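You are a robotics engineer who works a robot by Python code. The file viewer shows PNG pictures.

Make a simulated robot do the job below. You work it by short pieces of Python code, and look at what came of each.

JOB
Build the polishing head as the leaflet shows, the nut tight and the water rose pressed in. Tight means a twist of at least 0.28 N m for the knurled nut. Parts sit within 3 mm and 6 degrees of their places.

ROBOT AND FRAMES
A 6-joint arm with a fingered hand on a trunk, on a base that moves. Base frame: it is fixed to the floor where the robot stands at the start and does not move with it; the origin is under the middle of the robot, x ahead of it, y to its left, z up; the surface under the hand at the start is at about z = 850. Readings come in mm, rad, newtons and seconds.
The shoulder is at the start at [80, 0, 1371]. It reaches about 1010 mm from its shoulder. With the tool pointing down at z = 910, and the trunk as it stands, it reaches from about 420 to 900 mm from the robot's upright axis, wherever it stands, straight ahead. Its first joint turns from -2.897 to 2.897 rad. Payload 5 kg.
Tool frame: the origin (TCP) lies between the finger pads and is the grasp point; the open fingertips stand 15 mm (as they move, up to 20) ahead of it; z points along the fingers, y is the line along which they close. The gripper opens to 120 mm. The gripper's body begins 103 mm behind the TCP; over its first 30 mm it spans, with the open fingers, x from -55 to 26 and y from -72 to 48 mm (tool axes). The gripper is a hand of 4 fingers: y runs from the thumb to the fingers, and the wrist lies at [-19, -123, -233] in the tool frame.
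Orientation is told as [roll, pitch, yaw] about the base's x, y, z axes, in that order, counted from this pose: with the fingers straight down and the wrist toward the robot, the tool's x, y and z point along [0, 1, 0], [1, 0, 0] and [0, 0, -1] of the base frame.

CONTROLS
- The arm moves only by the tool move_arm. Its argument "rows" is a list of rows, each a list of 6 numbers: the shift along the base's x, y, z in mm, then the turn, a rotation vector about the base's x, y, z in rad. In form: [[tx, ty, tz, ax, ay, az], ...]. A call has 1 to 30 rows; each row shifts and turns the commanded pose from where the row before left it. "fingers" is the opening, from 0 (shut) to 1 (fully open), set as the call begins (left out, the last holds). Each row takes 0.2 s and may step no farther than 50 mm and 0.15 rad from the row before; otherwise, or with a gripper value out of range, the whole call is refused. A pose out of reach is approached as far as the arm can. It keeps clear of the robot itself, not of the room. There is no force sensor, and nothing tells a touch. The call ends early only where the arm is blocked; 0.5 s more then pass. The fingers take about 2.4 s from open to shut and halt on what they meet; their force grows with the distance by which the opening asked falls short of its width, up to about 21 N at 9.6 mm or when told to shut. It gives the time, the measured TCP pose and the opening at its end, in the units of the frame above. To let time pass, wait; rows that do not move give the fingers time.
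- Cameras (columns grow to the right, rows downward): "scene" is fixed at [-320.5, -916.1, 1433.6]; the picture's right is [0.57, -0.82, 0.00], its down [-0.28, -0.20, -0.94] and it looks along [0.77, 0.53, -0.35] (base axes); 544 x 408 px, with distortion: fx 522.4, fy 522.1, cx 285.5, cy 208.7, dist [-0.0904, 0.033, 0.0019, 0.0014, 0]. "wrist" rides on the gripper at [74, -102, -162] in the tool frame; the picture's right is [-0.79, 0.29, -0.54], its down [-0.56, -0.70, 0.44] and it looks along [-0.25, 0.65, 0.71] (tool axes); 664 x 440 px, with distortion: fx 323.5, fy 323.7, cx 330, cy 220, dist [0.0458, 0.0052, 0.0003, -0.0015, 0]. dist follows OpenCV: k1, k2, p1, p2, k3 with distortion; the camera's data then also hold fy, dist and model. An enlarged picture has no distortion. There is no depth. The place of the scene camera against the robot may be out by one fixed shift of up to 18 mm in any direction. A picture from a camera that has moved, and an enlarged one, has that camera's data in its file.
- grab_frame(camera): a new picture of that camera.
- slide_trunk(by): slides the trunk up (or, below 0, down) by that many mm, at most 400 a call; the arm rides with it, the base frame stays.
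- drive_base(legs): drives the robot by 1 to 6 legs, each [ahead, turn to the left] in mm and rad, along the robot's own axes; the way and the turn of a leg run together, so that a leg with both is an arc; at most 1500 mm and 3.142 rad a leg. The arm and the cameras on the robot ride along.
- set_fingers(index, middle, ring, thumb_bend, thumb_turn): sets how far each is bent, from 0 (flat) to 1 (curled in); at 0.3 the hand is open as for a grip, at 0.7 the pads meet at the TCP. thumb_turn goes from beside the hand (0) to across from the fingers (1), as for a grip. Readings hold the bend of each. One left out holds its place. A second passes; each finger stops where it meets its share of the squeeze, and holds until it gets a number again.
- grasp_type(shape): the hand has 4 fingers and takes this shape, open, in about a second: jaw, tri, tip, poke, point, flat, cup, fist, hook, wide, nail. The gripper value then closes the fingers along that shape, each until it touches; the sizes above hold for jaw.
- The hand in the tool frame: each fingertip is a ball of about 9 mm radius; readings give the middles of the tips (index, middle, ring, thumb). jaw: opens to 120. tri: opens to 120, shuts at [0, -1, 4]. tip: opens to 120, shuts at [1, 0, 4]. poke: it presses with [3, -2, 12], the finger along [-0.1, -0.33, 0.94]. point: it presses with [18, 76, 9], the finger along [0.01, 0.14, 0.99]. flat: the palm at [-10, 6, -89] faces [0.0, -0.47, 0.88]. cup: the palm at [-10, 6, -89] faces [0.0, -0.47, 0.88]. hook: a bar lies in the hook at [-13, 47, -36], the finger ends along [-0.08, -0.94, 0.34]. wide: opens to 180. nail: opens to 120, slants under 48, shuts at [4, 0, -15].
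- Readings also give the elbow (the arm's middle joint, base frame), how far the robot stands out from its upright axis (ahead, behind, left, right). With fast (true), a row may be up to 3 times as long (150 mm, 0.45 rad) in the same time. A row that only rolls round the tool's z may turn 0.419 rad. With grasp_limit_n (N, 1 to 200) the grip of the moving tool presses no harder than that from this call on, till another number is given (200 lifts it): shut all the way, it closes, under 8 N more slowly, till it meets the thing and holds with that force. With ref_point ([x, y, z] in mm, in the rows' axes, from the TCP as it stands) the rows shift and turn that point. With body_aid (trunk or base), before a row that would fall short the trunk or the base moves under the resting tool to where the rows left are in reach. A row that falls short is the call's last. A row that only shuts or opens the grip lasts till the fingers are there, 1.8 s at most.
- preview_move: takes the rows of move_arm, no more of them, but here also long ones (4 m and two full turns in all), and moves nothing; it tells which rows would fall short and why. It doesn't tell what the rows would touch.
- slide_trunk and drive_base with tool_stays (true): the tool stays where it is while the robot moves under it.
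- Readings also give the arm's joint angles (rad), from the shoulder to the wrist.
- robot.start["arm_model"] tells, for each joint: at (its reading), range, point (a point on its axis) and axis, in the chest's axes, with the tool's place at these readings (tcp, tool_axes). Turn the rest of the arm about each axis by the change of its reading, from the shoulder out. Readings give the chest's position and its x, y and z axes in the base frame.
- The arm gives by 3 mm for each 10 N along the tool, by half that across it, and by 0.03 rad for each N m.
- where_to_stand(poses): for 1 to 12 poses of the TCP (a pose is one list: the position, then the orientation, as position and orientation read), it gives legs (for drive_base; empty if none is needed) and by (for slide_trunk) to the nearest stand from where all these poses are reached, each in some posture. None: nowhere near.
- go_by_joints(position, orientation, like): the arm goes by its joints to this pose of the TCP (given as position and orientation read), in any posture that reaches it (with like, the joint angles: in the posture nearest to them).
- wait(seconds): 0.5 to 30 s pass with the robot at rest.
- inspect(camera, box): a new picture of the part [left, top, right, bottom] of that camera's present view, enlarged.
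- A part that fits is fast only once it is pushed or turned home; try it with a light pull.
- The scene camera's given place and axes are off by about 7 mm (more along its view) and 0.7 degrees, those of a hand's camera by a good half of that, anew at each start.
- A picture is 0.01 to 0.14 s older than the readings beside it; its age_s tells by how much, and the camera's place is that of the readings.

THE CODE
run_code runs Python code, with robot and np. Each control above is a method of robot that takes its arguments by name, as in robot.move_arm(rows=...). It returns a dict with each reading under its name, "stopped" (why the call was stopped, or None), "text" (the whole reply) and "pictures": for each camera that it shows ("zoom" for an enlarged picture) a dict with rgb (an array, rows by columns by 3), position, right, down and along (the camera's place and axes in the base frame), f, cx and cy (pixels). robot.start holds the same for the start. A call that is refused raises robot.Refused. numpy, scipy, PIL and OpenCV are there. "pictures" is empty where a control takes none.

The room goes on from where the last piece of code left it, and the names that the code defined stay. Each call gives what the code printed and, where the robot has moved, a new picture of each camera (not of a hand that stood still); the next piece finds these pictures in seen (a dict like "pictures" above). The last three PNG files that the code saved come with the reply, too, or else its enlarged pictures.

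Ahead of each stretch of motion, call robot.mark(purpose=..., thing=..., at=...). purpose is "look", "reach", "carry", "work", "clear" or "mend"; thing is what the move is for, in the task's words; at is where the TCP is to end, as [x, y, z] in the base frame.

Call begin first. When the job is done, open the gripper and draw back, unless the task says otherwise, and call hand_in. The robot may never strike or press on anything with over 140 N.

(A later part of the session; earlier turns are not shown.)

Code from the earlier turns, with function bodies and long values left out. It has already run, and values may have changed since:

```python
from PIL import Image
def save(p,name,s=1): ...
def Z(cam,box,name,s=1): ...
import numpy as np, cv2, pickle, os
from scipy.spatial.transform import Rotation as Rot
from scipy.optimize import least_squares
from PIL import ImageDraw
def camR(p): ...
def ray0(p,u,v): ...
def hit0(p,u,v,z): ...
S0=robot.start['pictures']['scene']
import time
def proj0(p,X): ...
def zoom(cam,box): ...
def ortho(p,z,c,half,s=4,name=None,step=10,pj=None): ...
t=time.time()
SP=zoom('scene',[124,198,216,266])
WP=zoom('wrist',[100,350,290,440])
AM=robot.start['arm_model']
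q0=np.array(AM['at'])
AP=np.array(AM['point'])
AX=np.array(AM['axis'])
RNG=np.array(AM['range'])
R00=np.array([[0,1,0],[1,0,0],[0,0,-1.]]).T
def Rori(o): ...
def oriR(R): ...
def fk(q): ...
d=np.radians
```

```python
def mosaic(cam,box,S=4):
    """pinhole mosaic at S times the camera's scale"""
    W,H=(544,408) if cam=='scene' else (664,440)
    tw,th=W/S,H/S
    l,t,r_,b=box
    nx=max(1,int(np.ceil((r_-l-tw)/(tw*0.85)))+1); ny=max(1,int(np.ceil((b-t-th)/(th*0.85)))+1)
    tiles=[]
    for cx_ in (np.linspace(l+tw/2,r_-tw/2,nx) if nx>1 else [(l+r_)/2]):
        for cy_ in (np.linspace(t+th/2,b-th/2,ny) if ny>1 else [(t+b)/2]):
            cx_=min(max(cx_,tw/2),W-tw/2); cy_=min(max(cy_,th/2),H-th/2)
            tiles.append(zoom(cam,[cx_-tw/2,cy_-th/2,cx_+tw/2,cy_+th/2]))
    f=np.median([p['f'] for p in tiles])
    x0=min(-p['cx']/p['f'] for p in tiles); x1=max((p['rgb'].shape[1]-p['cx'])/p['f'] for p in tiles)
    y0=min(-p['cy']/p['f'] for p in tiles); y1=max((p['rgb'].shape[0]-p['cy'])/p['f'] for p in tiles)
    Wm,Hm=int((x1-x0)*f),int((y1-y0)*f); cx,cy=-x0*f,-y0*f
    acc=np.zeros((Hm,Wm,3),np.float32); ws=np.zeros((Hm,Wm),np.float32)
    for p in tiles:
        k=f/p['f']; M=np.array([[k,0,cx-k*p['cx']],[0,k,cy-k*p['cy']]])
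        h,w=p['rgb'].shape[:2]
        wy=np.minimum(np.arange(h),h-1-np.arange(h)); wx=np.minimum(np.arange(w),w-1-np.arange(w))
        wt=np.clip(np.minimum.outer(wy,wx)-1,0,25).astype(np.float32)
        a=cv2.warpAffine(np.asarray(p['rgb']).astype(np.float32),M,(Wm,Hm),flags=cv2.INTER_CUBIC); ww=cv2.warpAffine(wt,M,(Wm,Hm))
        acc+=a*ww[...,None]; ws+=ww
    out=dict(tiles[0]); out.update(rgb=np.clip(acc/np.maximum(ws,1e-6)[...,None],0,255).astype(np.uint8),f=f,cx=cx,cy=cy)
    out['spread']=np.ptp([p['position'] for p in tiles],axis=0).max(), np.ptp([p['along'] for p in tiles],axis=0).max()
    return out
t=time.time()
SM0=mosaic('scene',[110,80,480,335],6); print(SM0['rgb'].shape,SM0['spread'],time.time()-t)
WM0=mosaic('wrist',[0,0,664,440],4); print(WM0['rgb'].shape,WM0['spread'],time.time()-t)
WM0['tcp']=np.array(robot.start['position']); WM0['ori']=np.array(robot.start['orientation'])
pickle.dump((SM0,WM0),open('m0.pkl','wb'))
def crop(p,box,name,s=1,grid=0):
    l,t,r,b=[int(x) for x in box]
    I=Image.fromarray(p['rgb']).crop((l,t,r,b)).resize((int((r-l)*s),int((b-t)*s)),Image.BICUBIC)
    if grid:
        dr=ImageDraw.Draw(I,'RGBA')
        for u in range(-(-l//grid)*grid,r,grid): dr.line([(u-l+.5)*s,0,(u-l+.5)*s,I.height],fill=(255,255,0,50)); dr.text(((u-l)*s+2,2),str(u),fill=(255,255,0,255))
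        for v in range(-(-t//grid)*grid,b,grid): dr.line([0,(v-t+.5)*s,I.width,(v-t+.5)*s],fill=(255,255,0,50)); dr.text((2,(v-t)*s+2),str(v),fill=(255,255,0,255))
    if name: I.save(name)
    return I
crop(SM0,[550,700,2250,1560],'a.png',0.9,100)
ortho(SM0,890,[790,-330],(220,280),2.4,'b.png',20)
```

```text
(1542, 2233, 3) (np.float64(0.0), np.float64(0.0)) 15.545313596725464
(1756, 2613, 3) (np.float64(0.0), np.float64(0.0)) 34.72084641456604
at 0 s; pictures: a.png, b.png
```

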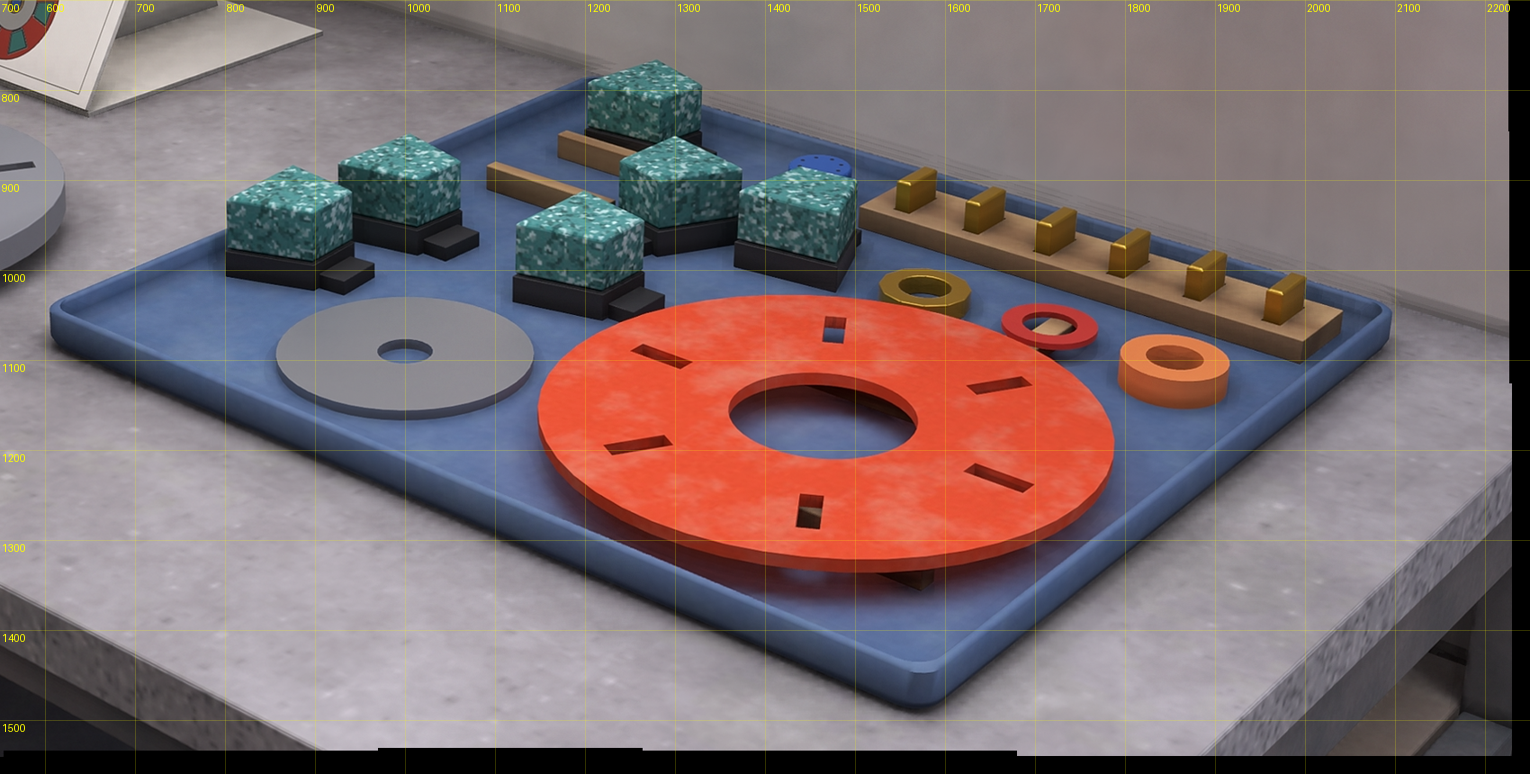

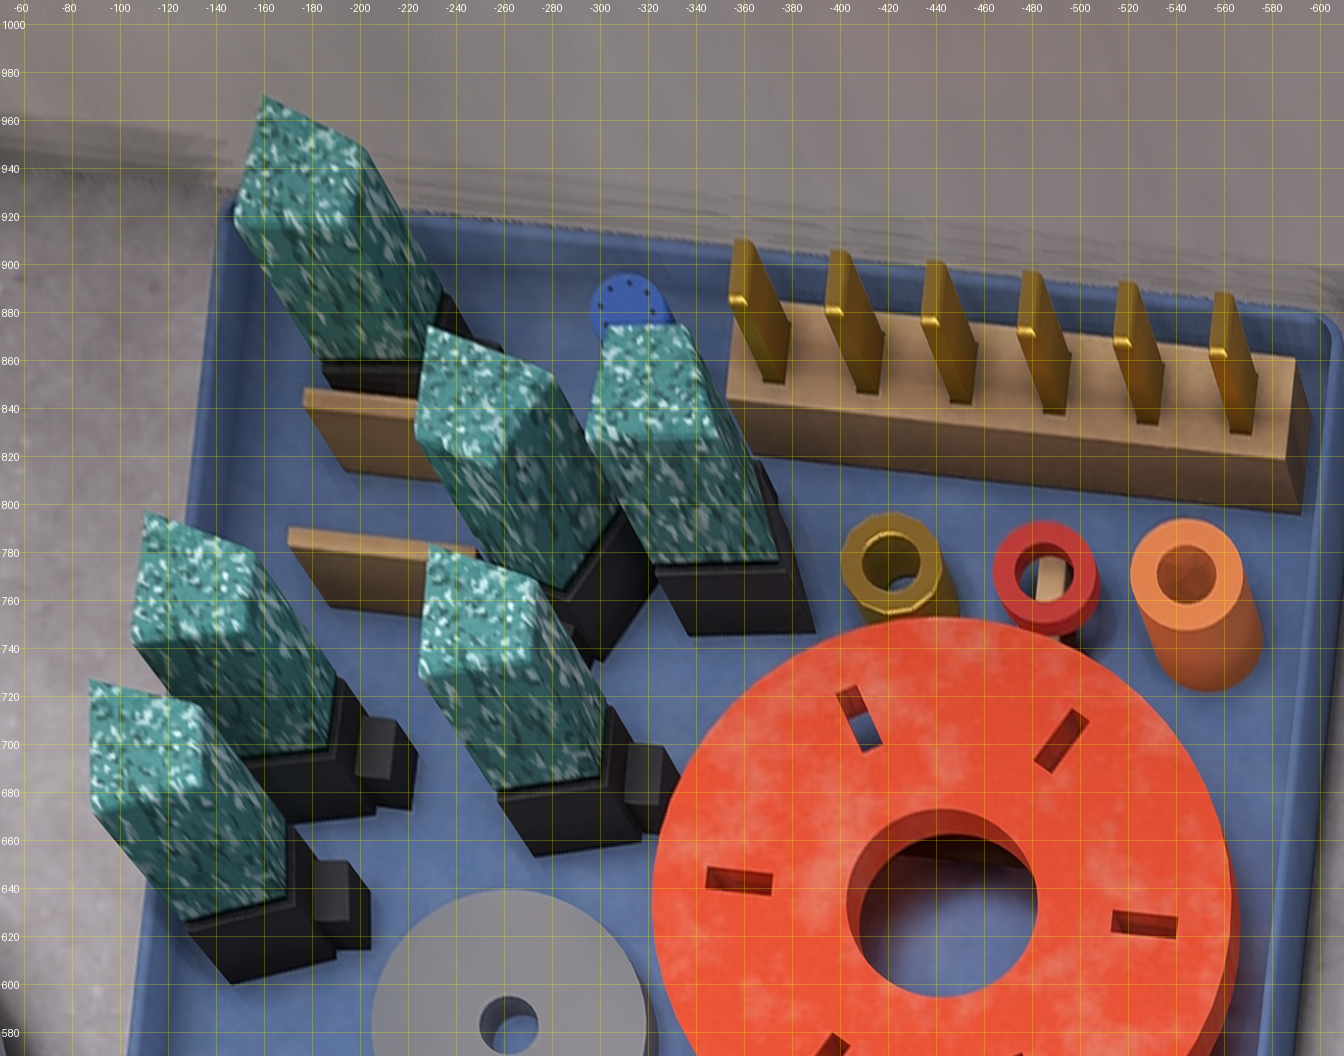

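```python
crop(WM0,[1350,1250,2250,1756],'a.png',1.7,50)
crop(SM0,[1400,850,2100,1170],'b.png',2.2,50)
crop(WM0,[250,1100,1250,1756],'c.png',1.4,50)
```

```text
at 0 s; pictures: a.png, b.png, c.png
```

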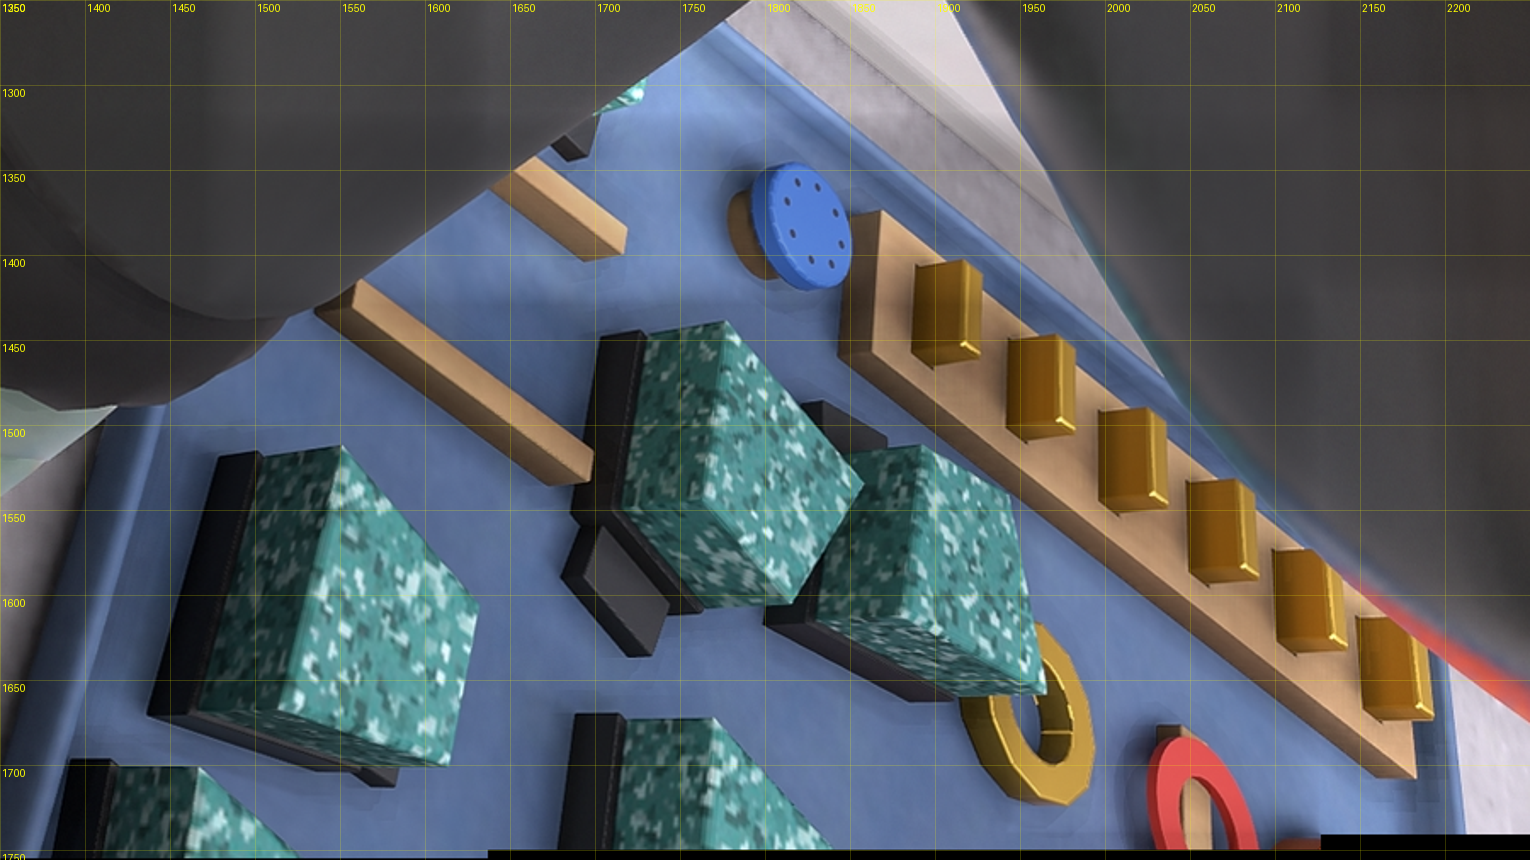

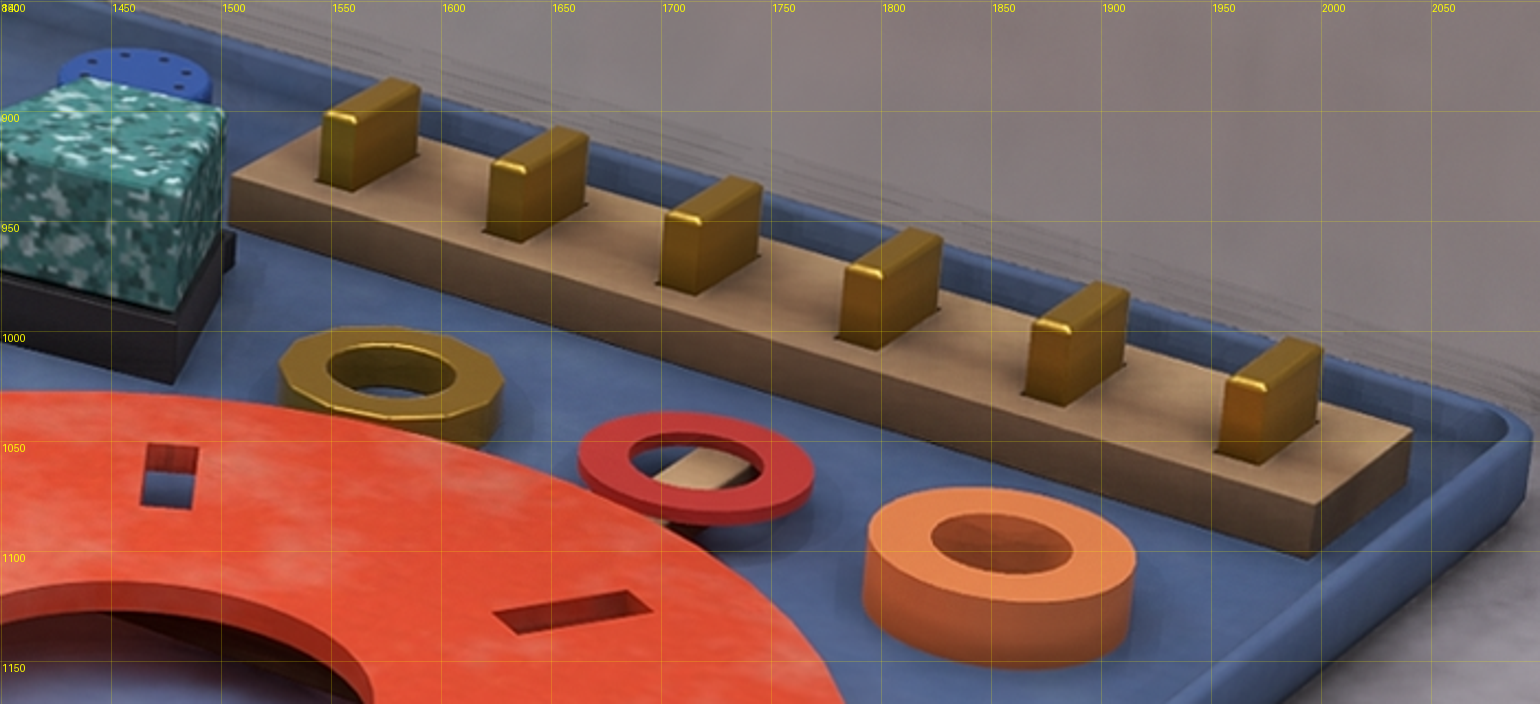

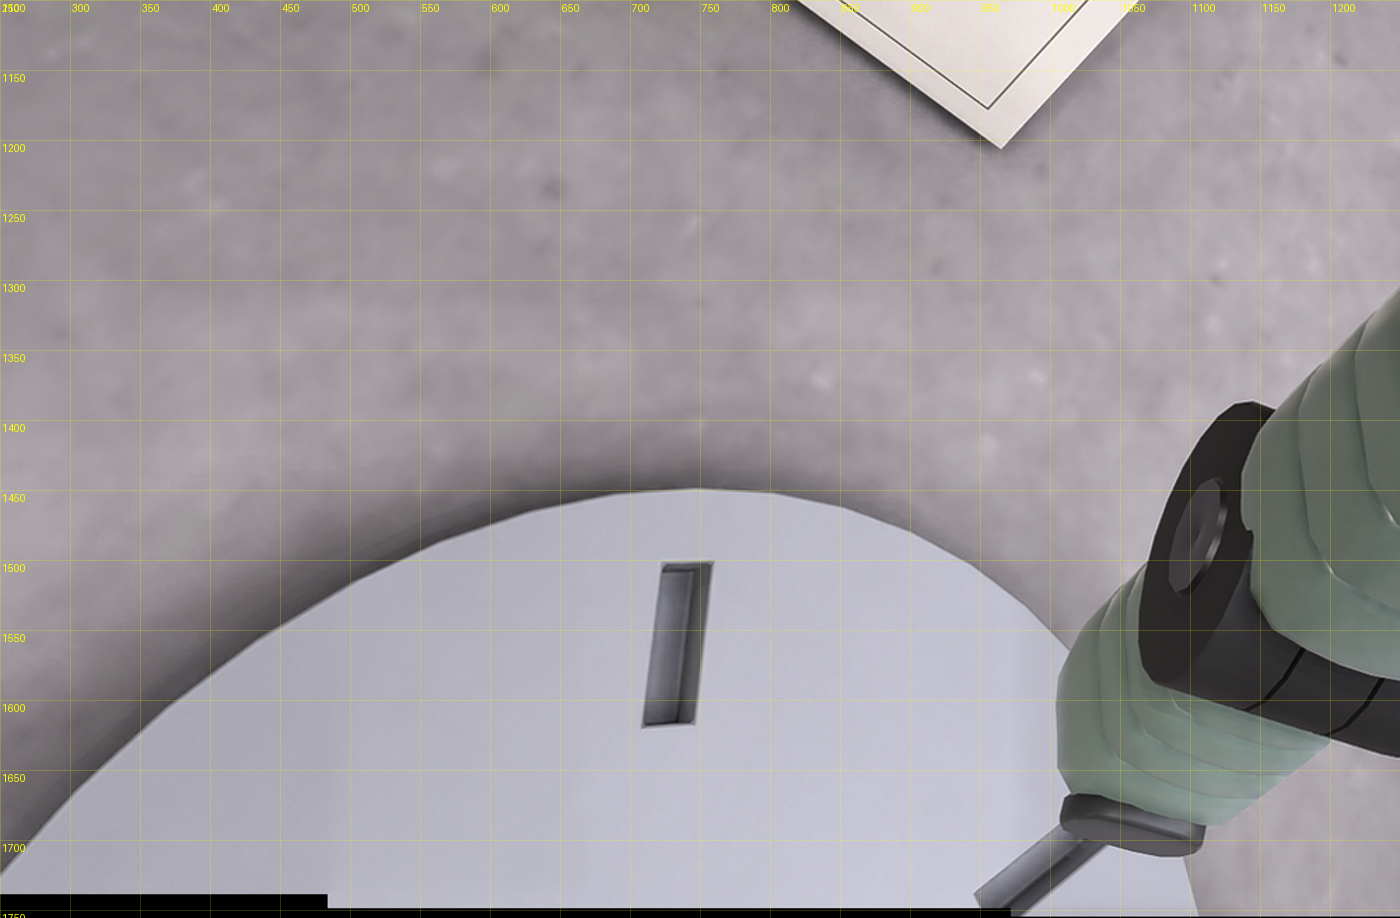

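```python
def tri(rays):
    A=np.zeros((3,3)); b=np.zeros(3)
    for o,dd in rays:
        M=np.eye(3)-np.outer(dd,dd); A+=M; b+=M@o
    X=np.linalg.solve(A,b); return X,[np.linalg.norm(np.cross(X-o,dd)) for o,dd in rays]
pairs=dict(rackL=((1863,1456.5),(SM0,1505.5,929)),rackR=((2183,1707.6),(SM0,1997.7,1078.6)),slot0=((733.6,1560.7),(SP,343,129)),leaf=((965,1206.4),(SM0,649,825.5)),
 rose=((1824,1381),(SM0,1461,884)),rail=((1561,1414),(SM0,1096,881)),seg2=((1551,1512),(SM0,1003,850)))
for n,(w,s) in pairs.items():
    X,e=tri([ray0(WM0,*w),ray0(*s)]); print(n,X,np.round(e,1))
for p in [[900,0,885,0,0,0],[950,0,885,0,0,0],[1000,0,885,0,0,0],[1050,0,885,0,0,0],[1100,0,885,0,0,0],[1000,-400,885,0,0,0],[1050,-400,885,0,0,0],[880,-550,885,0,0,d(-96)],[880,-550,885,0,0,d(84)],[900,-350,885,0,0,d(-96)]]:
    r=robot.where_to_stand(poses=[p]); print(np.round(p,2),r['text'].replace('\n',' '))
```

```text
rackL [ 899.88 -321.75  856.91] [7. 7.]
rackR [ 878.32 -565.74  855.78] [5.6 5.6]
slot0 [661.13 137.67 879.57] [6.9 6.9]
leaf [788.19 119.91 849.1 ] [8.8 8.8]
rose [ 920.24 -286.58  863.85] [8.1 8.1]
rail [ 831.84 -134.45  861.58] [6.8 6.8]
seg2 [ 781.49 -114.66  889.55] [7.2 7.2]
[900   0 885   0   0   0] legs: [[75.0, 0.0]] by: -200.0
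[950   0 885   0   0   0] legs: [[75.0, 0.0]] by: -200.0
[1000    0  885    0    0    0] legs: None by: None
[1050    0  885    0    0    0] legs: None by: None
[1100    0  885    0    0    0] legs: None by: None
[1000 -400  885    0    0    0] legs: None by: None
[1050 -400  885    0    0    0] legs: None by: None
[ 880.   -550.    885.      0.      0.     -1.68] legs: None by: None
[ 880.   -550.    885.      0.      0.      1.47] legs: None by: None
[ 900.   -350.    885.      0.      0.     -1.68] legs: None by: None
at 0 s; pictures: scene, wrist
```

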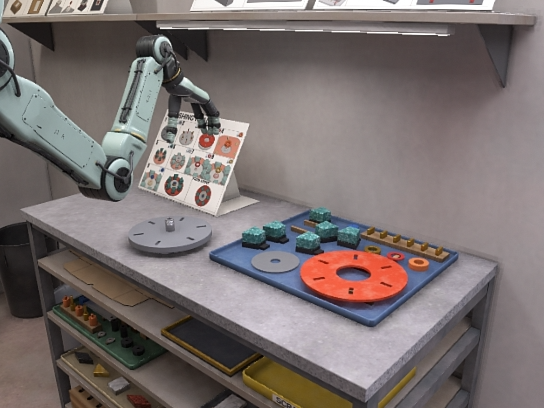

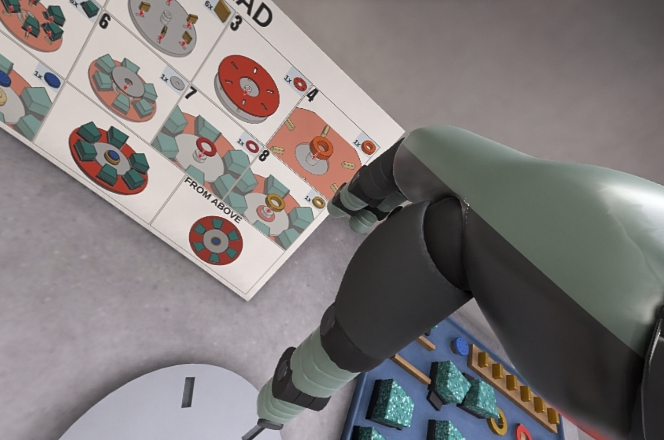

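```python
def legs2pose(legs):
    x=y=h=0
    for a,t in legs:
        if abs(t)<1e-9: x+=a*np.cos(h); y+=a*np.sin(h)
        else:
            x+=a/t*(np.sin(h+t)-np.sin(h)); y+=-a/t*(np.cos(h+t)-np.cos(h))
        h+=t
    return round(x),round(y),round(h,2)
def wts(poses):
    r=robot.where_to_stand(poses=poses)
    return (None if r['legs'] is None else legs2pose(r['legs'])), r['by']
for y in range(-1200,901,150):
    print(y,[wts([[x,y,1000,0,0,0]]) for x in (870,940,1010)])
for p in [[200,0,900,0,0,0],[0,0,900,0,0,0],[100,-250,900,0,0,0],[-600,0,900,0,0,3.14],[-1000,0,900,0,0,3.14],[-1200,-300,900,0,0,3.14]]:
    print(p,wts([p]))
```

```text
-1200 [(None, None), (None, None), (None, None)]
-1050 [(None, None), (None, None), (None, None)]
-900 [(None, None), (None, None), (None, None)]
-750 [(None, None), (None, None), (None, None)]
-600 [((75, -225, 0.0), -100.0), (None, None), (None, None)]
-450 [((75, -225, 0.0), -100.0), ((75, -225, 0.0), -100.0), (None, None)]
-300 [((75, -225, 0.0), -100.0), ((75, -225, 0.0), -100.0), (None, None)]
-150 [((75, -75, 0.0), -100.0), ((75, -75, 0.0), -100.0), (None, None)]
0 [((75, 0, 0.0), -100.0), ((75, 0, 0.0), -100.0), (None, None)]
150 [((75, 75, 0.0), -100.0), ((75, 75, 0.0), -100.0), (None, None)]
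300 [((75, 150, 0.0), -100.0), ((75, 225, 0.0), -100.0), (None, None)]
450 [((75, 300, 0.0), -100.0), ((75, 375, 0.0), -100.0), (None, None)]
600 [((75, 450, 0.0), -100.0), ((149, 675, 0.0), -100.0), ((149, 675, 0.0), -100.0)]
750 [((149, 675, 0.0), 0.0), ((149, 675, 0.0), 0.0), ((300, 975, 0.0), 0.0)]
900 [((149, 675, 0.0), 0.0), ((150, 750, 0.0), -100.0), ((225, 900, 0.0), 0.0)]
[200, 0, 900, 0, 0, 0] ((0, 0, 0), 100.0)
[0, 0, 900, 0, 0, 0] ((-150, 75, 0.0), 100.0)
[100, -250, 900, 0, 0, 0] ((0, 75, 0.0), 100.0)
[-600, 0, 900, 0, 0, 3.14] (None, None)
[-1000, 0, 900, 0, 0, 3.14] (None, None)
[-1200, -300, 900, 0, 0, 3.14] ((-900, 151, 0.0), 0.0)
at 0 s; pictures: scene, wrist
```

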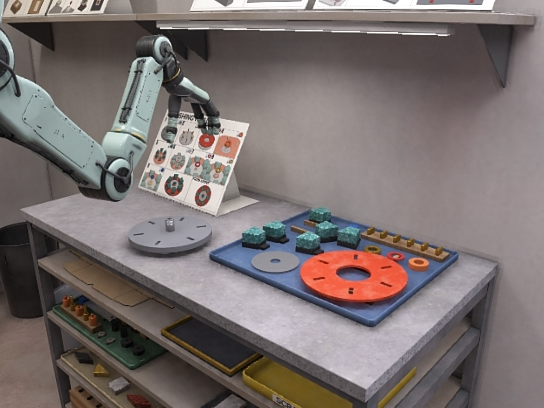

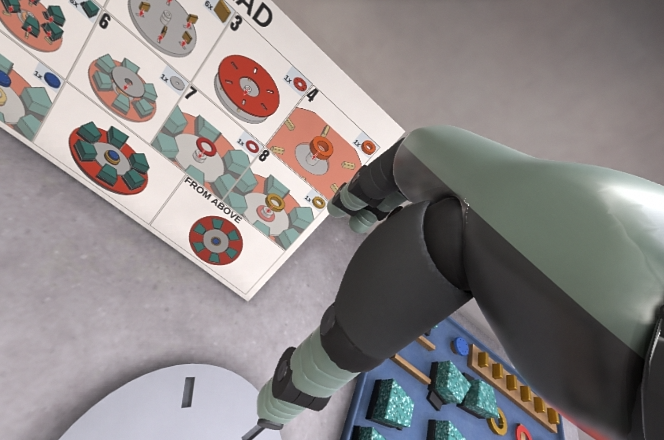

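```python
for y in (-500,-600,-700,-800,-900,-1000,-1200,-1400):
    print(y,[wts([[x,y,1000,0,0,d(-30)]]) for x in (200,400,600,700,800,850)])
```

```text
-500 [((0, 0, 0), 0.0), ((0, 0, 0), 0.0), ((75, 0, 0.0), 0.0), ((75, -75, 0.0), 0.0), ((75, -225, 0.0), 0.0), ((75, -225, 0.0), -100.0)]
-600 [((0, 0, 0), 0.0), ((0, 0, 0), -100.0), ((75, -75, 0.0), 0.0), ((75, -150, 0.0), 0.0), ((75, -225, 0.0), -100.0), ((75, -225, 0.0), -100.0)]
-700 [((0, -75, 0.0), 0.0), ((0, -150, 0.0), 0.0), ((75, -225, 0.0), 0.0), ((75, -225, 0.0), -100.0), ((75, -225, 0.0), -100.0), ((75, -225, -0.26), -100.0)]
-800 [((0, -225, 0.0), 0.0), ((0, -225, 0.0), 0.0), ((75, -225, -0.26), -100.0), ((75, -225, -0.26), -100.0), (None, None), (None, None)]
-900 [((0, -225, -0.26), -100.0), ((75, -225, -0.52), -100.0), ((75, -225, -0.26), -100.0), (None, None), (None, None), (None, None)]
-1000 [((0, -225, -1.05), -100.0), ((75, -225, -0.52), -100.0), (None, None), (None, None), (None, None), (None, None)]
-1200 [(None, None), (None, None), (None, None), (None, None), (None, None), (None, None)]
-1400 [(None, None), (None, None), (None, None), (None, None), (None, None), (None, None)]
at 0 s; pictures: scene, wrist
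```

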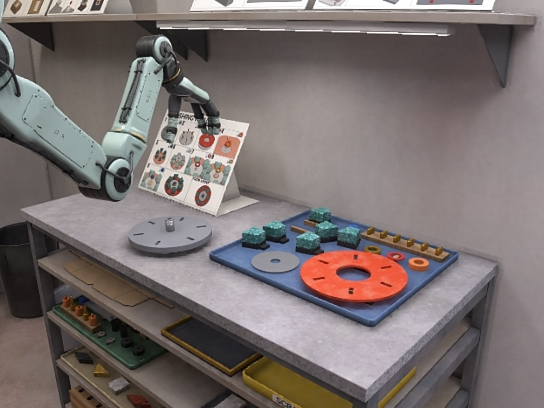

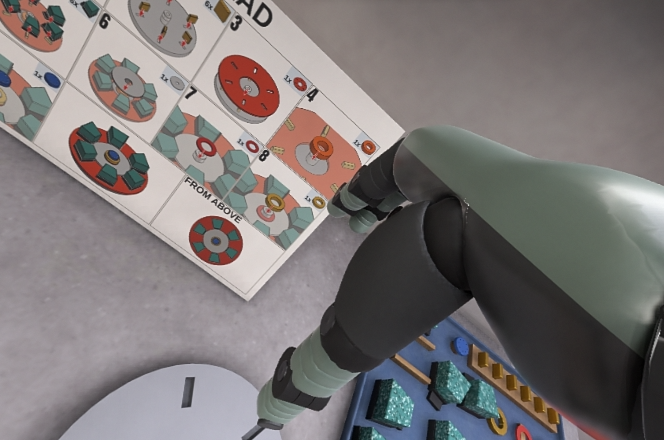

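```python
IDX=[0,1,3,4,5,6]
def ik(P,R,chest,head,qs=None):
    Rh=Rot.from_euler('z',head).as_matrix(); Pc=Rh.T@(np.array(P,float)-chest); Rc=Rh.T@R
    q=q0.copy() if qs is None else qs.copy()
    if qs is None:
        w=Pc+Rc@np.array([-19,-123,-233.]); q[0]=-np.arctan2(w[1],w[0]-80)
    def f(x):
        qq=q.copy(); qq[IDX]=x; p,Rr,_=fk(qq)
        return np.r_[p-Pc,200*Rot.from_matrix(Rr@Rc.T).as_rotvec()]
    lo=RNG[IDX,0].copy(); hi=RNG[IDX,1].copy(); lo[2]=0.3
    s=least_squares(f,np.clip(q[IDX],lo+1e-3,hi-1e-3),bounds=(lo,hi),max_nfev=40)
    q[IDX]=s.x; pts=fk(q)[2]
    return q,np.linalg.norm(s.fun),Rh@pts[3]+chest
def yawscan(P,chest,head,y0=30):
    out={}
    for sg in (1,-1):
        q=None
        for yw in range(y0,y0+sg*200,sg*15):
            q,e,el=ik(P,Rori([0,0,d(yw)]),chest,head,q)
            if e>1: break
            out[yw]=(q.copy(),el)
    return dict(sorted(out.items()))
for dz in (0,-60,-120):
    ch=np.array([62,-210,1371.5+dz])
    print('dz',dz)
    for n,P,y0 in [('centre',[580,105,905],30),('centre hi',[580,105,960],30),('slot24',[660,141,895],30),('slot84',[589,193,895],30),('slot144',[509,157,895],30),('slot204',[500,69,895],30),('slot264',[571,17,895],30),('k1',[905,-340,875],-6),('k6',[885,-545,875],-6),('rose',[915,-287,870],-6),('s6',[920,-170,880],0),('s1',[680,-110,880],0),('orange',[810,-520,865],-20),('grey',[625,-220,865],0)]:
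        o=yawscan(P,ch,-0.15,y0)
        if not o: print('  ',n,'none'); continue
        print('  ',n,min(o),max(o),'elbow zmin',min(round(v[1][2]) for v in o.values()),'q6',round(min(v[0][5] for v in o.values()),2),'q4',round(max(v[0][3] for v in o.values()),2))
```

```text
dz 0
   centre -45 120 elbow zmin 980 q6 -1.99 q4 1.96
   centre hi -30 105 elbow zmin 990 q6 -1.98 q4 2.04
   slot24 -90 150 elbow zmin 1009 q6 -1.99 q4 1.66
   slot84 -45 165 elbow zmin 999 q6 -1.94 q4 1.74
   slot144 -30 135 elbow zmin 975 q6 -2.0 q4 2.0
   slot204 -30 105 elbow zmin 964 q6 -1.96 q4 2.19
   slot264 -45 105 elbow zmin 968 q6 -1.98 q4 2.1
   k1 -66 24 elbow zmin 1101 q6 -1.23 q4 0.95
   k6 -51 -6 elbow zmin 1157 q6 -0.95 q4 0.61
   rose -51 24 elbow zmin 1106 q6 -1.18 q4 0.9
   s6 -45 30 elbow zmin 1111 q6 -1.2 q4 0.91
   s1 -75 105 elbow zmin 978 q6 -1.98 q4 1.91
   orange -95 25 elbow zmin 1062 q6 -1.43 q4 1.17
   grey -75 90 elbow zmin 965 q6 -2.01 q4 2.07
dz -60
   centre -30 105 elbow zmin 931 q6 -1.99 q4 2.05
   centre hi -15 90 elbow zmin 947 q6 -2.0 q4 2.11
   slot24 -45 150 elbow zmin 961 q6 -1.99 q4 1.75
   slot84 -30 135 elbow zmin 951 q6 -1.98 q4 1.83
   slot144 -15 105 elbow zmin 924 q6 -1.95 q4 2.09
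   slot204 -15 90 elbow zmin 909 q6 -1.97 q4 2.29
   slot264 -30 90 elbow zmin 915 q6 -1.98 q4 2.2
   k1 -66 39 elbow zmin 1047 q6 -1.41 q4 1.09
   k6 -66 9 elbow zmin 1092 q6 -1.18 q4 0.82
   rose -66 39 elbow zmin 1051 q6 -1.38 q4 1.05
   s6 -60 45 elbow zmin 1056 q6 -1.38 q4 1.05
   s1 -60 90 elbow zmin 927 q6 -1.98 q4 2.01
   orange -110 40 elbow zmin 1011 q6 -1.59 q4 1.29
   grey -60 60 elbow zmin 910 q6 -1.93 q4 2.18
dz -120
   centre 0 90 elbow zmin 889 q6 -1.99 q4 2.12
   centre hi 30 60 elbow zmin 912 q6 -2.01 q4 2.15
   slot24 -30 120 elbow zmin 919 q6 -1.99 q4 1.81
   slot84 -15 120 elbow zmin 909 q6 -2.0 q4 1.89
   slot144 0 90 elbow zmin 880 q6 -1.99 q4 2.16
   slot204 15 75 elbow zmin 862 q6 -2.01 q4 2.37
   slot264 0 60 elbow zmin 869 q6 -1.95 q4 2.28
   k1 -81 39 elbow zmin 1002 q6 -1.56 q4 1.18
   k6 -81 9 elbow zmin 1042 q6 -1.34 q4 0.94
   rose -66 39 elbow zmin 1004 q6 -1.53 q4 1.15
   s6 -60 60 elbow zmin 1011 q6 -1.53 q4 1.14
   s1 -45 75 elbow zmin 882 q6 -1.99 q4 2.08
   orange -110 40 elbow zmin 966 q6 -1.75 q4 1.38
   grey -45 45 elbow zmin 859 q6 -1.96 q4 2.26
at 0 s; pictures: none, as the robot has not moved
```

```python
legs=[[-150,-1.1],[265,0],[85,0.95]]
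print(legs2pose(legs))
robot.mark(purpose='reach',thing='keys',at=[778,-176,1117])
r=robot.drive_base(legs=legs); print(r['text'],r['stopped'])
LAST=r
```

```text
(65, -210, -0.15)
time: 8.3
position: [780.7, -167.5, 1117.6]
orientation: [0.0, 0.0, -0.136]
finger_gap: 119.8
shape: jaw
bend: [0.3, 0.3, 0.3, 0.3, 0.97]
fingertips: [[8.4, 67.9, 4.0], [-13.3, 68.9, 4.6], [-36.5, 68.8, 0.0], [0.4, -69.1, 1.6]]
joint angles: [-0.236, 0.709, 0.0, 1.855, -0.15, -1.929, 0.136]
elbow: [441.5, -188.9, 1086.8]
trunk travel left (down, up): [-650.0, 190.0]
robot x, y, heading: [69.3, -210.2, -0.138]
stands out: [793.0, 296.0, 338.0, 338.0]
chest position: [68.1, -209.6, 1370.3]
chest axes: [[0.9907, -0.1358, 0.0003], [0.1358, 0.9907, 0.0001], [-0.0003, -0.0001, 1.0]] None
at 8 s; pictures: scene, wrist
```

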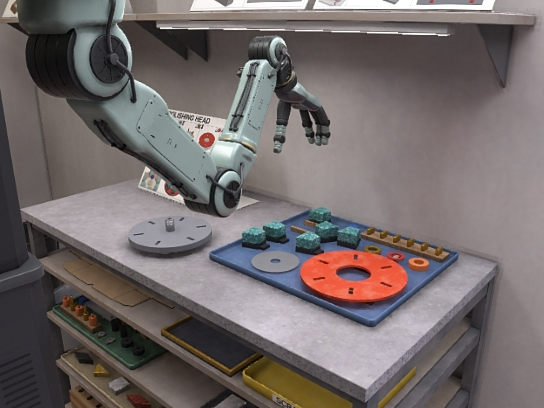

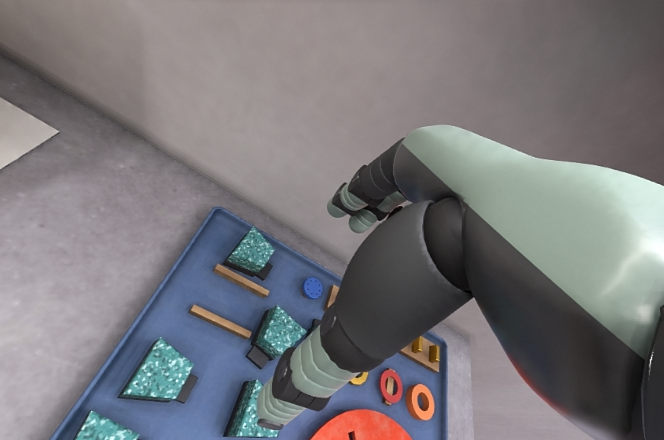

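```python
VIEWS={}
def snap(name,box,S=4,cam='wrist'):
    p=mosaic(cam,box,S); p['tcp']=np.array(LAST['position']); p['ori']=np.array(LAST['orientation']); p['tips']=np.array(LAST['fingertips']); p['name']=name
    p['chest']=np.array(LAST['chest position']); p['q']=np.array(LAST['joint angles'])
    VIEWS[name]=p
    if cam=='wrist':
        R=Rori(p['ori']); print(name,p['rgb'].shape,'cam in tool',R.T@(p['position']-p['tcp']),np.round(R.T@camR(p),4).T.ravel())
    return p
np.set_printoptions(precision=4)
WM0['cam']='wrist'; VIEWS['w0']=WM0; VIEWS['s0']=SM0; WM0['tips']=np.array(robot.start['fingertips'])
R=Rori(WM0['ori']); print(R.T@(WM0['position']-WM0['tcp']),np.round(R.T@camR(WM0),4).T.ravel())
W1=snap('w1',[0,90,480,440],4)
print(LAST['orientation'],LAST['position'])
S1=snap('s1',[255,95,345,163],6,'scene')
crop(W1,[200,400,1900,1400],'a.png',0.9,100)
crop(S1,[0,0,544,410],'b.png',2,50)
```

```text
[  72.3 -100.9 -160.9] [-0.7888  0.2888 -0.5425 -0.5604 -0.7006  0.4418 -0.2525  0.6525  0.7145]
w1 (1394, 1890, 3) cam in tool [  75.1061 -102.4288 -160.7   ] [-0.7889  0.2881 -0.5428 -0.5598 -0.7012  0.4415 -0.2534  0.6521  0.7145]
[0.0, 0.0, -0.136] [780.7, -167.5, 1117.6]
at 8 s; pictures: a.png, b.png
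```

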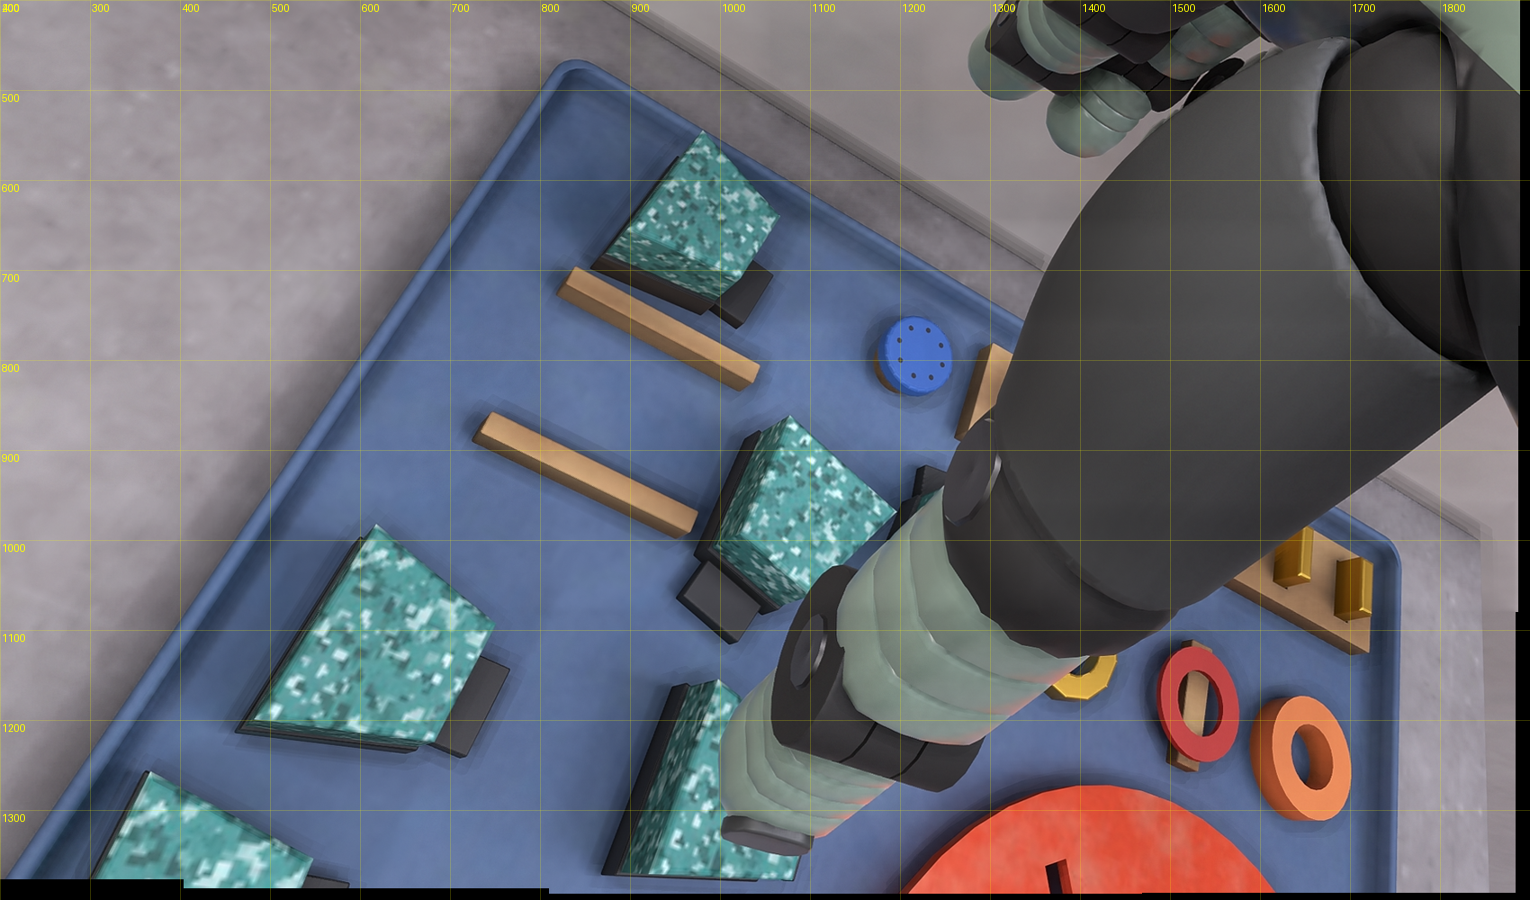

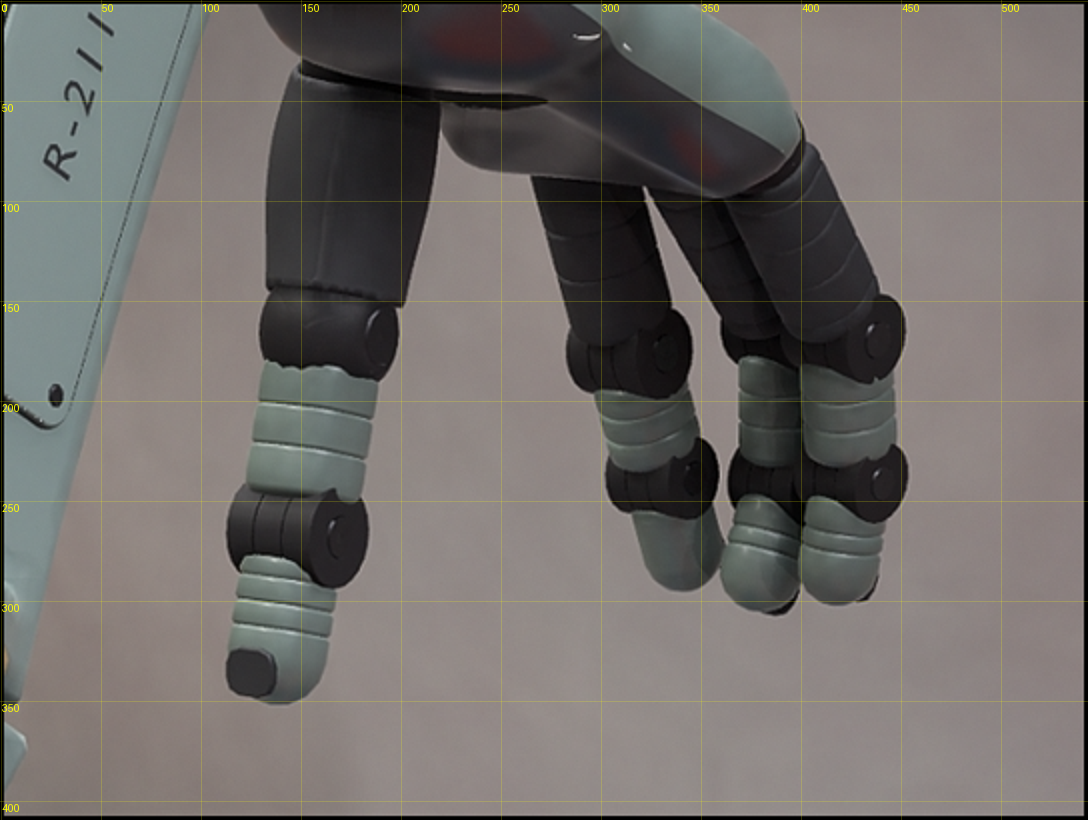

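```python
lib=r'''
import numpy as np, cv2
from scipy.spatial.transform import Rotation as Rot
from scipy.optimize import least_squares
from scipy.ndimage import map_coordinates, gaussian_filter
CT=np.array([74,-102,-162.])
RCT=np.array([[-0.7888,0.2888,-0.5425],[-0.5604,-0.7006,0.4418],[-0.2525,0.6525,0.7145]]).T
_U,_,_V=np.linalg.svd(RCT); RCT=_U@_V
def rv(v): return cv2.Rodrigues(np.asarray(v,float))[0]
PAR={}; PRI={}
def par(name,val,sig=None,mean=None):
    val=np.atleast_1d(np.array(val,float)); PAR[name]=val.copy()
    PRI[name]=(val.copy() if mean is None else np.atleast_1d(np.array(mean,float)), np.broadcast_to(np.array(1e3 if sig is None else sig,float),val.shape).copy())
def regview(p):
    p['R']=camR(p)
    if p['cam']=='wrist':
        Rt=p['R']@RCT.T; p['Rt']=Rt
        p['T']=0.5*(p['tcp']+p['position']-Rt@CT)
        par('v_'+p['name'],np.zeros(6),[.6]*3+[.0004]*3)
def toolpose(p,P=None):
    P=P or PAR; v=P['v_'+p['name']]; return p['T']+v[:3], rv(v[3:])@p['Rt']
def campose(p,P=None):
    P=P or PAR
    if p['cam']=='scene':
        s=P['scene']; return p['position']+s[:3], rv(s[3:])@p['R']
    T,Rt=toolpose(p,P); h=P['he']
    return T+Rt@(CT+h[:3]), Rt@rv(h[3:])@RCT
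def proj(p,X,P=None):
    o,R=campose(p,P); c=(np.atleast_2d(X)-o)@R
    return np.stack([p['f']*c[:,0]/c[:,2]+p['cx'],p['f']*c[:,1]/c[:,2]+p['cy']],1)
def ray(p,u,v):
    o,R=campose(p); dd=R@np.array([(u-p['cx'])/p['f'],(v-p['cy'])/p['f'],1]); return o,dd/np.linalg.norm(dd)
def hit(p,u,v,z):
    o,dd=ray(p,u,v); return o+dd*(z-o[2])/dd[2]
def solve(free,resfuns,verbose=True,cov=False):
    free=list(free); sizes=[len(PAR[k]) for k in free]; off=np.r_[0,np.cumsum(sizes)]
    x0=np.concatenate([PAR[k] for k in free]); mu=np.concatenate([PRI[k][0] for k in free]); sg=np.concatenate([PRI[k][1] for k in free])
    def mk(x):
        P=dict(PAR)
        for i,k in enumerate(free): P[k]=x[off[i]:off[i+1]]
        return P
    x=x0.copy()
    for it in range(8):
        H=np.diag(1/sg**2); g=(x-mu)/sg**2; P=mk(x); tot=[]
        for fn,deps,rob in resfuns:
            r=fn(P)
            if len(r)==0: continue
            w=1/(1+(r/rob)**2) if rob else np.ones(len(r))
            ids=[];cols=[]
            for i,k in enumerate(free):
                if k not in deps: continue
                for j in range(sizes[i]):
                    if sg[off[i]+j]<1e-8: continue
                    Q=dict(P); Q[k]=P[k].copy(); Q[k][j]+=1e-5; cols.append((fn(Q)-r)/1e-5); ids.append(off[i]+j)
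            if ids:
                J=np.array(cols).T; H[np.ix_(ids,ids)]+=J.T@(J*w[:,None]); g[ids]+=J.T@(w*r)
            tot.append(r)
        dx=-np.linalg.solve(H,g); x=x+dx
        if np.abs(dx).max()<2e-3: break
    PAR.update({k:v.copy() for k,v in mk(x).items()})
    C=np.sqrt(np.diag(np.linalg.inv(H)))
    SD={k:C[off[i]:off[i+1]] for i,k in enumerate(free)}
    return SD
def vdeps(p): return {'scene'} if p['cam']=='scene' else {'he','v_'+p['name']}
'''
open('lib.py','w').write(lib); exec(lib)
par('scene',np.zeros(6),[12,12,12,.008,.008,.008]); par('he',np.zeros(6),[2.5]*3+[.004]*3)
SM0['cam']='scene'; SM0['name']='s0'; WM0['name']='w0'; SP['name']='sp'; VIEWS['sp']=SP
for p in VIEWS.values(): regview(p)
PTS=dict(rackL=[('w0',1863,1456.5),('s0',1505.5,929)],rackR=[('w0',2183,1707.6),('s0',1997.7,1078.6),('w1',1722.2,1124.4)],slot0=[('w0',733.6,1560.7),('sp',343,129)],leaf=[('w0',965,1206.4),('s0',649,825.5)],
 rose=[('w0',1824,1381),('s0',1461,884),('w1',1220,794.4)],rail=[('w0',1561,1414),('s0',1096,881),('w1',746.7,857.8)],seg2=[('w0',1551,1512),('s0',1003,850),('w1',617.8,983.3)],
 orange=[('w1',1656.7,1241),('s0',1855.5,1097.3)],washer=[('w1',1533.3,1181),('s0',1716,1059.5)],rackB=[('w0',1868,1374),('w1',1304,782)],rail2=[('w1',1044,807),('w0',1719,1385)])
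RF=[]
for n,obs in PTS.items():
    par('p_'+n,tri([ray(VIEWS[v],a,b) for v,a,b in obs])[0])
    for v,a,b in obs: RF.append((lambda P,v=v,a=a,b=b,n=n:(proj(VIEWS[v],P['p_'+n],P)[0]-[a,b])/1.5,vdeps(VIEWS[v])|{'p_'+n},3))
def tipres(P):
    T,Rt=toolpose(W1,P); return ((proj(S1,W1['tips']@Rt.T+T,P)-[[342,276],[380,285],[417,281],[140,328]])/3).ravel()
RF.append((tipres,{'scene','v_w1'},3))
SD=solve(['scene','he','v_w0','v_w1']+['p_'+n for n in PTS],RF)
for k in SD: print(k,PAR[k],SD[k].round(3))
print([np.round(f(PAR),1) for f,_,_ in RF])
```

```text
scene [10.5718 15.1009 -3.2374 -0.0004  0.0044  0.0088] [6.153 5.803 6.358 0.004 0.005 0.004]
he [ 1.9092 -1.4481 -3.2986 -0.0018  0.0021  0.0012] [1.949 2.023 1.477 0.003 0.003 0.002]
v_w0 [-0.0723 -0.0084 -0.0963  0.0001  0.     -0.0001] [0.553 0.58  0.565 0.    0.    0.   ]
v_w1 [ 0.0459 -0.0294  0.1044 -0.     -0.      0.    ] [0.553 0.577 0.563 0.    0.    0.   ]
p_rackL [ 889.1437 -307.0502  861.7461] [3.088 2.021 2.234]
p_rackR [ 868.3591 -547.4021  860.69  ] [3.32  2.071 2.749]
p_slot0 [654.6853 145.0642 879.2923] [2.39  2.414 1.952]
p_leaf [780.1954 128.2375 850.5739] [2.78  2.491 2.051]
p_rose [ 908.3621 -272.0602  868.482 ] [3.072 2.009 2.203]
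p_rail [ 823.0366 -123.4913  865.6567] [2.726 2.163 1.832]
p_seg2 [ 772.9633 -104.2458  893.0003] [2.557 2.125 1.653]
p_orange [ 812.5687 -506.8978  862.5763] [3.089 1.979 2.575]
p_washer [ 818.0088 -443.3985  860.2202] [3.015 1.934 2.44 ]
p_rackB [ 931.8484 -310.1008  862.035 ] [3.411 2.523 2.886]
p_rail2 [ 876.0441 -207.8895  865.8946] [2.989 2.262 2.419]
[array([-0.1,  0. ]), array([ 0. , -0.1]), array([-0.4,  0.3]), array([ 0.4, -0.6]), array([-0.2,  0.1]), array([-0.2,  0.1]), array([ 0.4, -0.1]), array([ 0.6, -0.3]), array([-0.9,  0.5]), array([0.5, 0.3]), array([-1.3,  1.3]), array([ 0.7, -0.9]), array([-0.6, -0.2]), array([ 1.7, -1. ]), array([-0.4,  0.6]), array([0. , 0.2]), array([ 0.6, -0.1]), array([-0.3, -0.1]), array([ 0.4, -0.2]), array([-0.4,  0.3]), array([ 0.2, -0.1]), array([-0.2,  0.2]), array([ 0., -0.]), array([-0.,  0.]), array([-0. ,  0.1]), array([ 0. , -0.1]), array([-0.9, -0.3, -0.6, -0.5,  0.6,  0.2,  0.2, -0.1])]
at 8 s; pictures: none, as the robot has not moved
```

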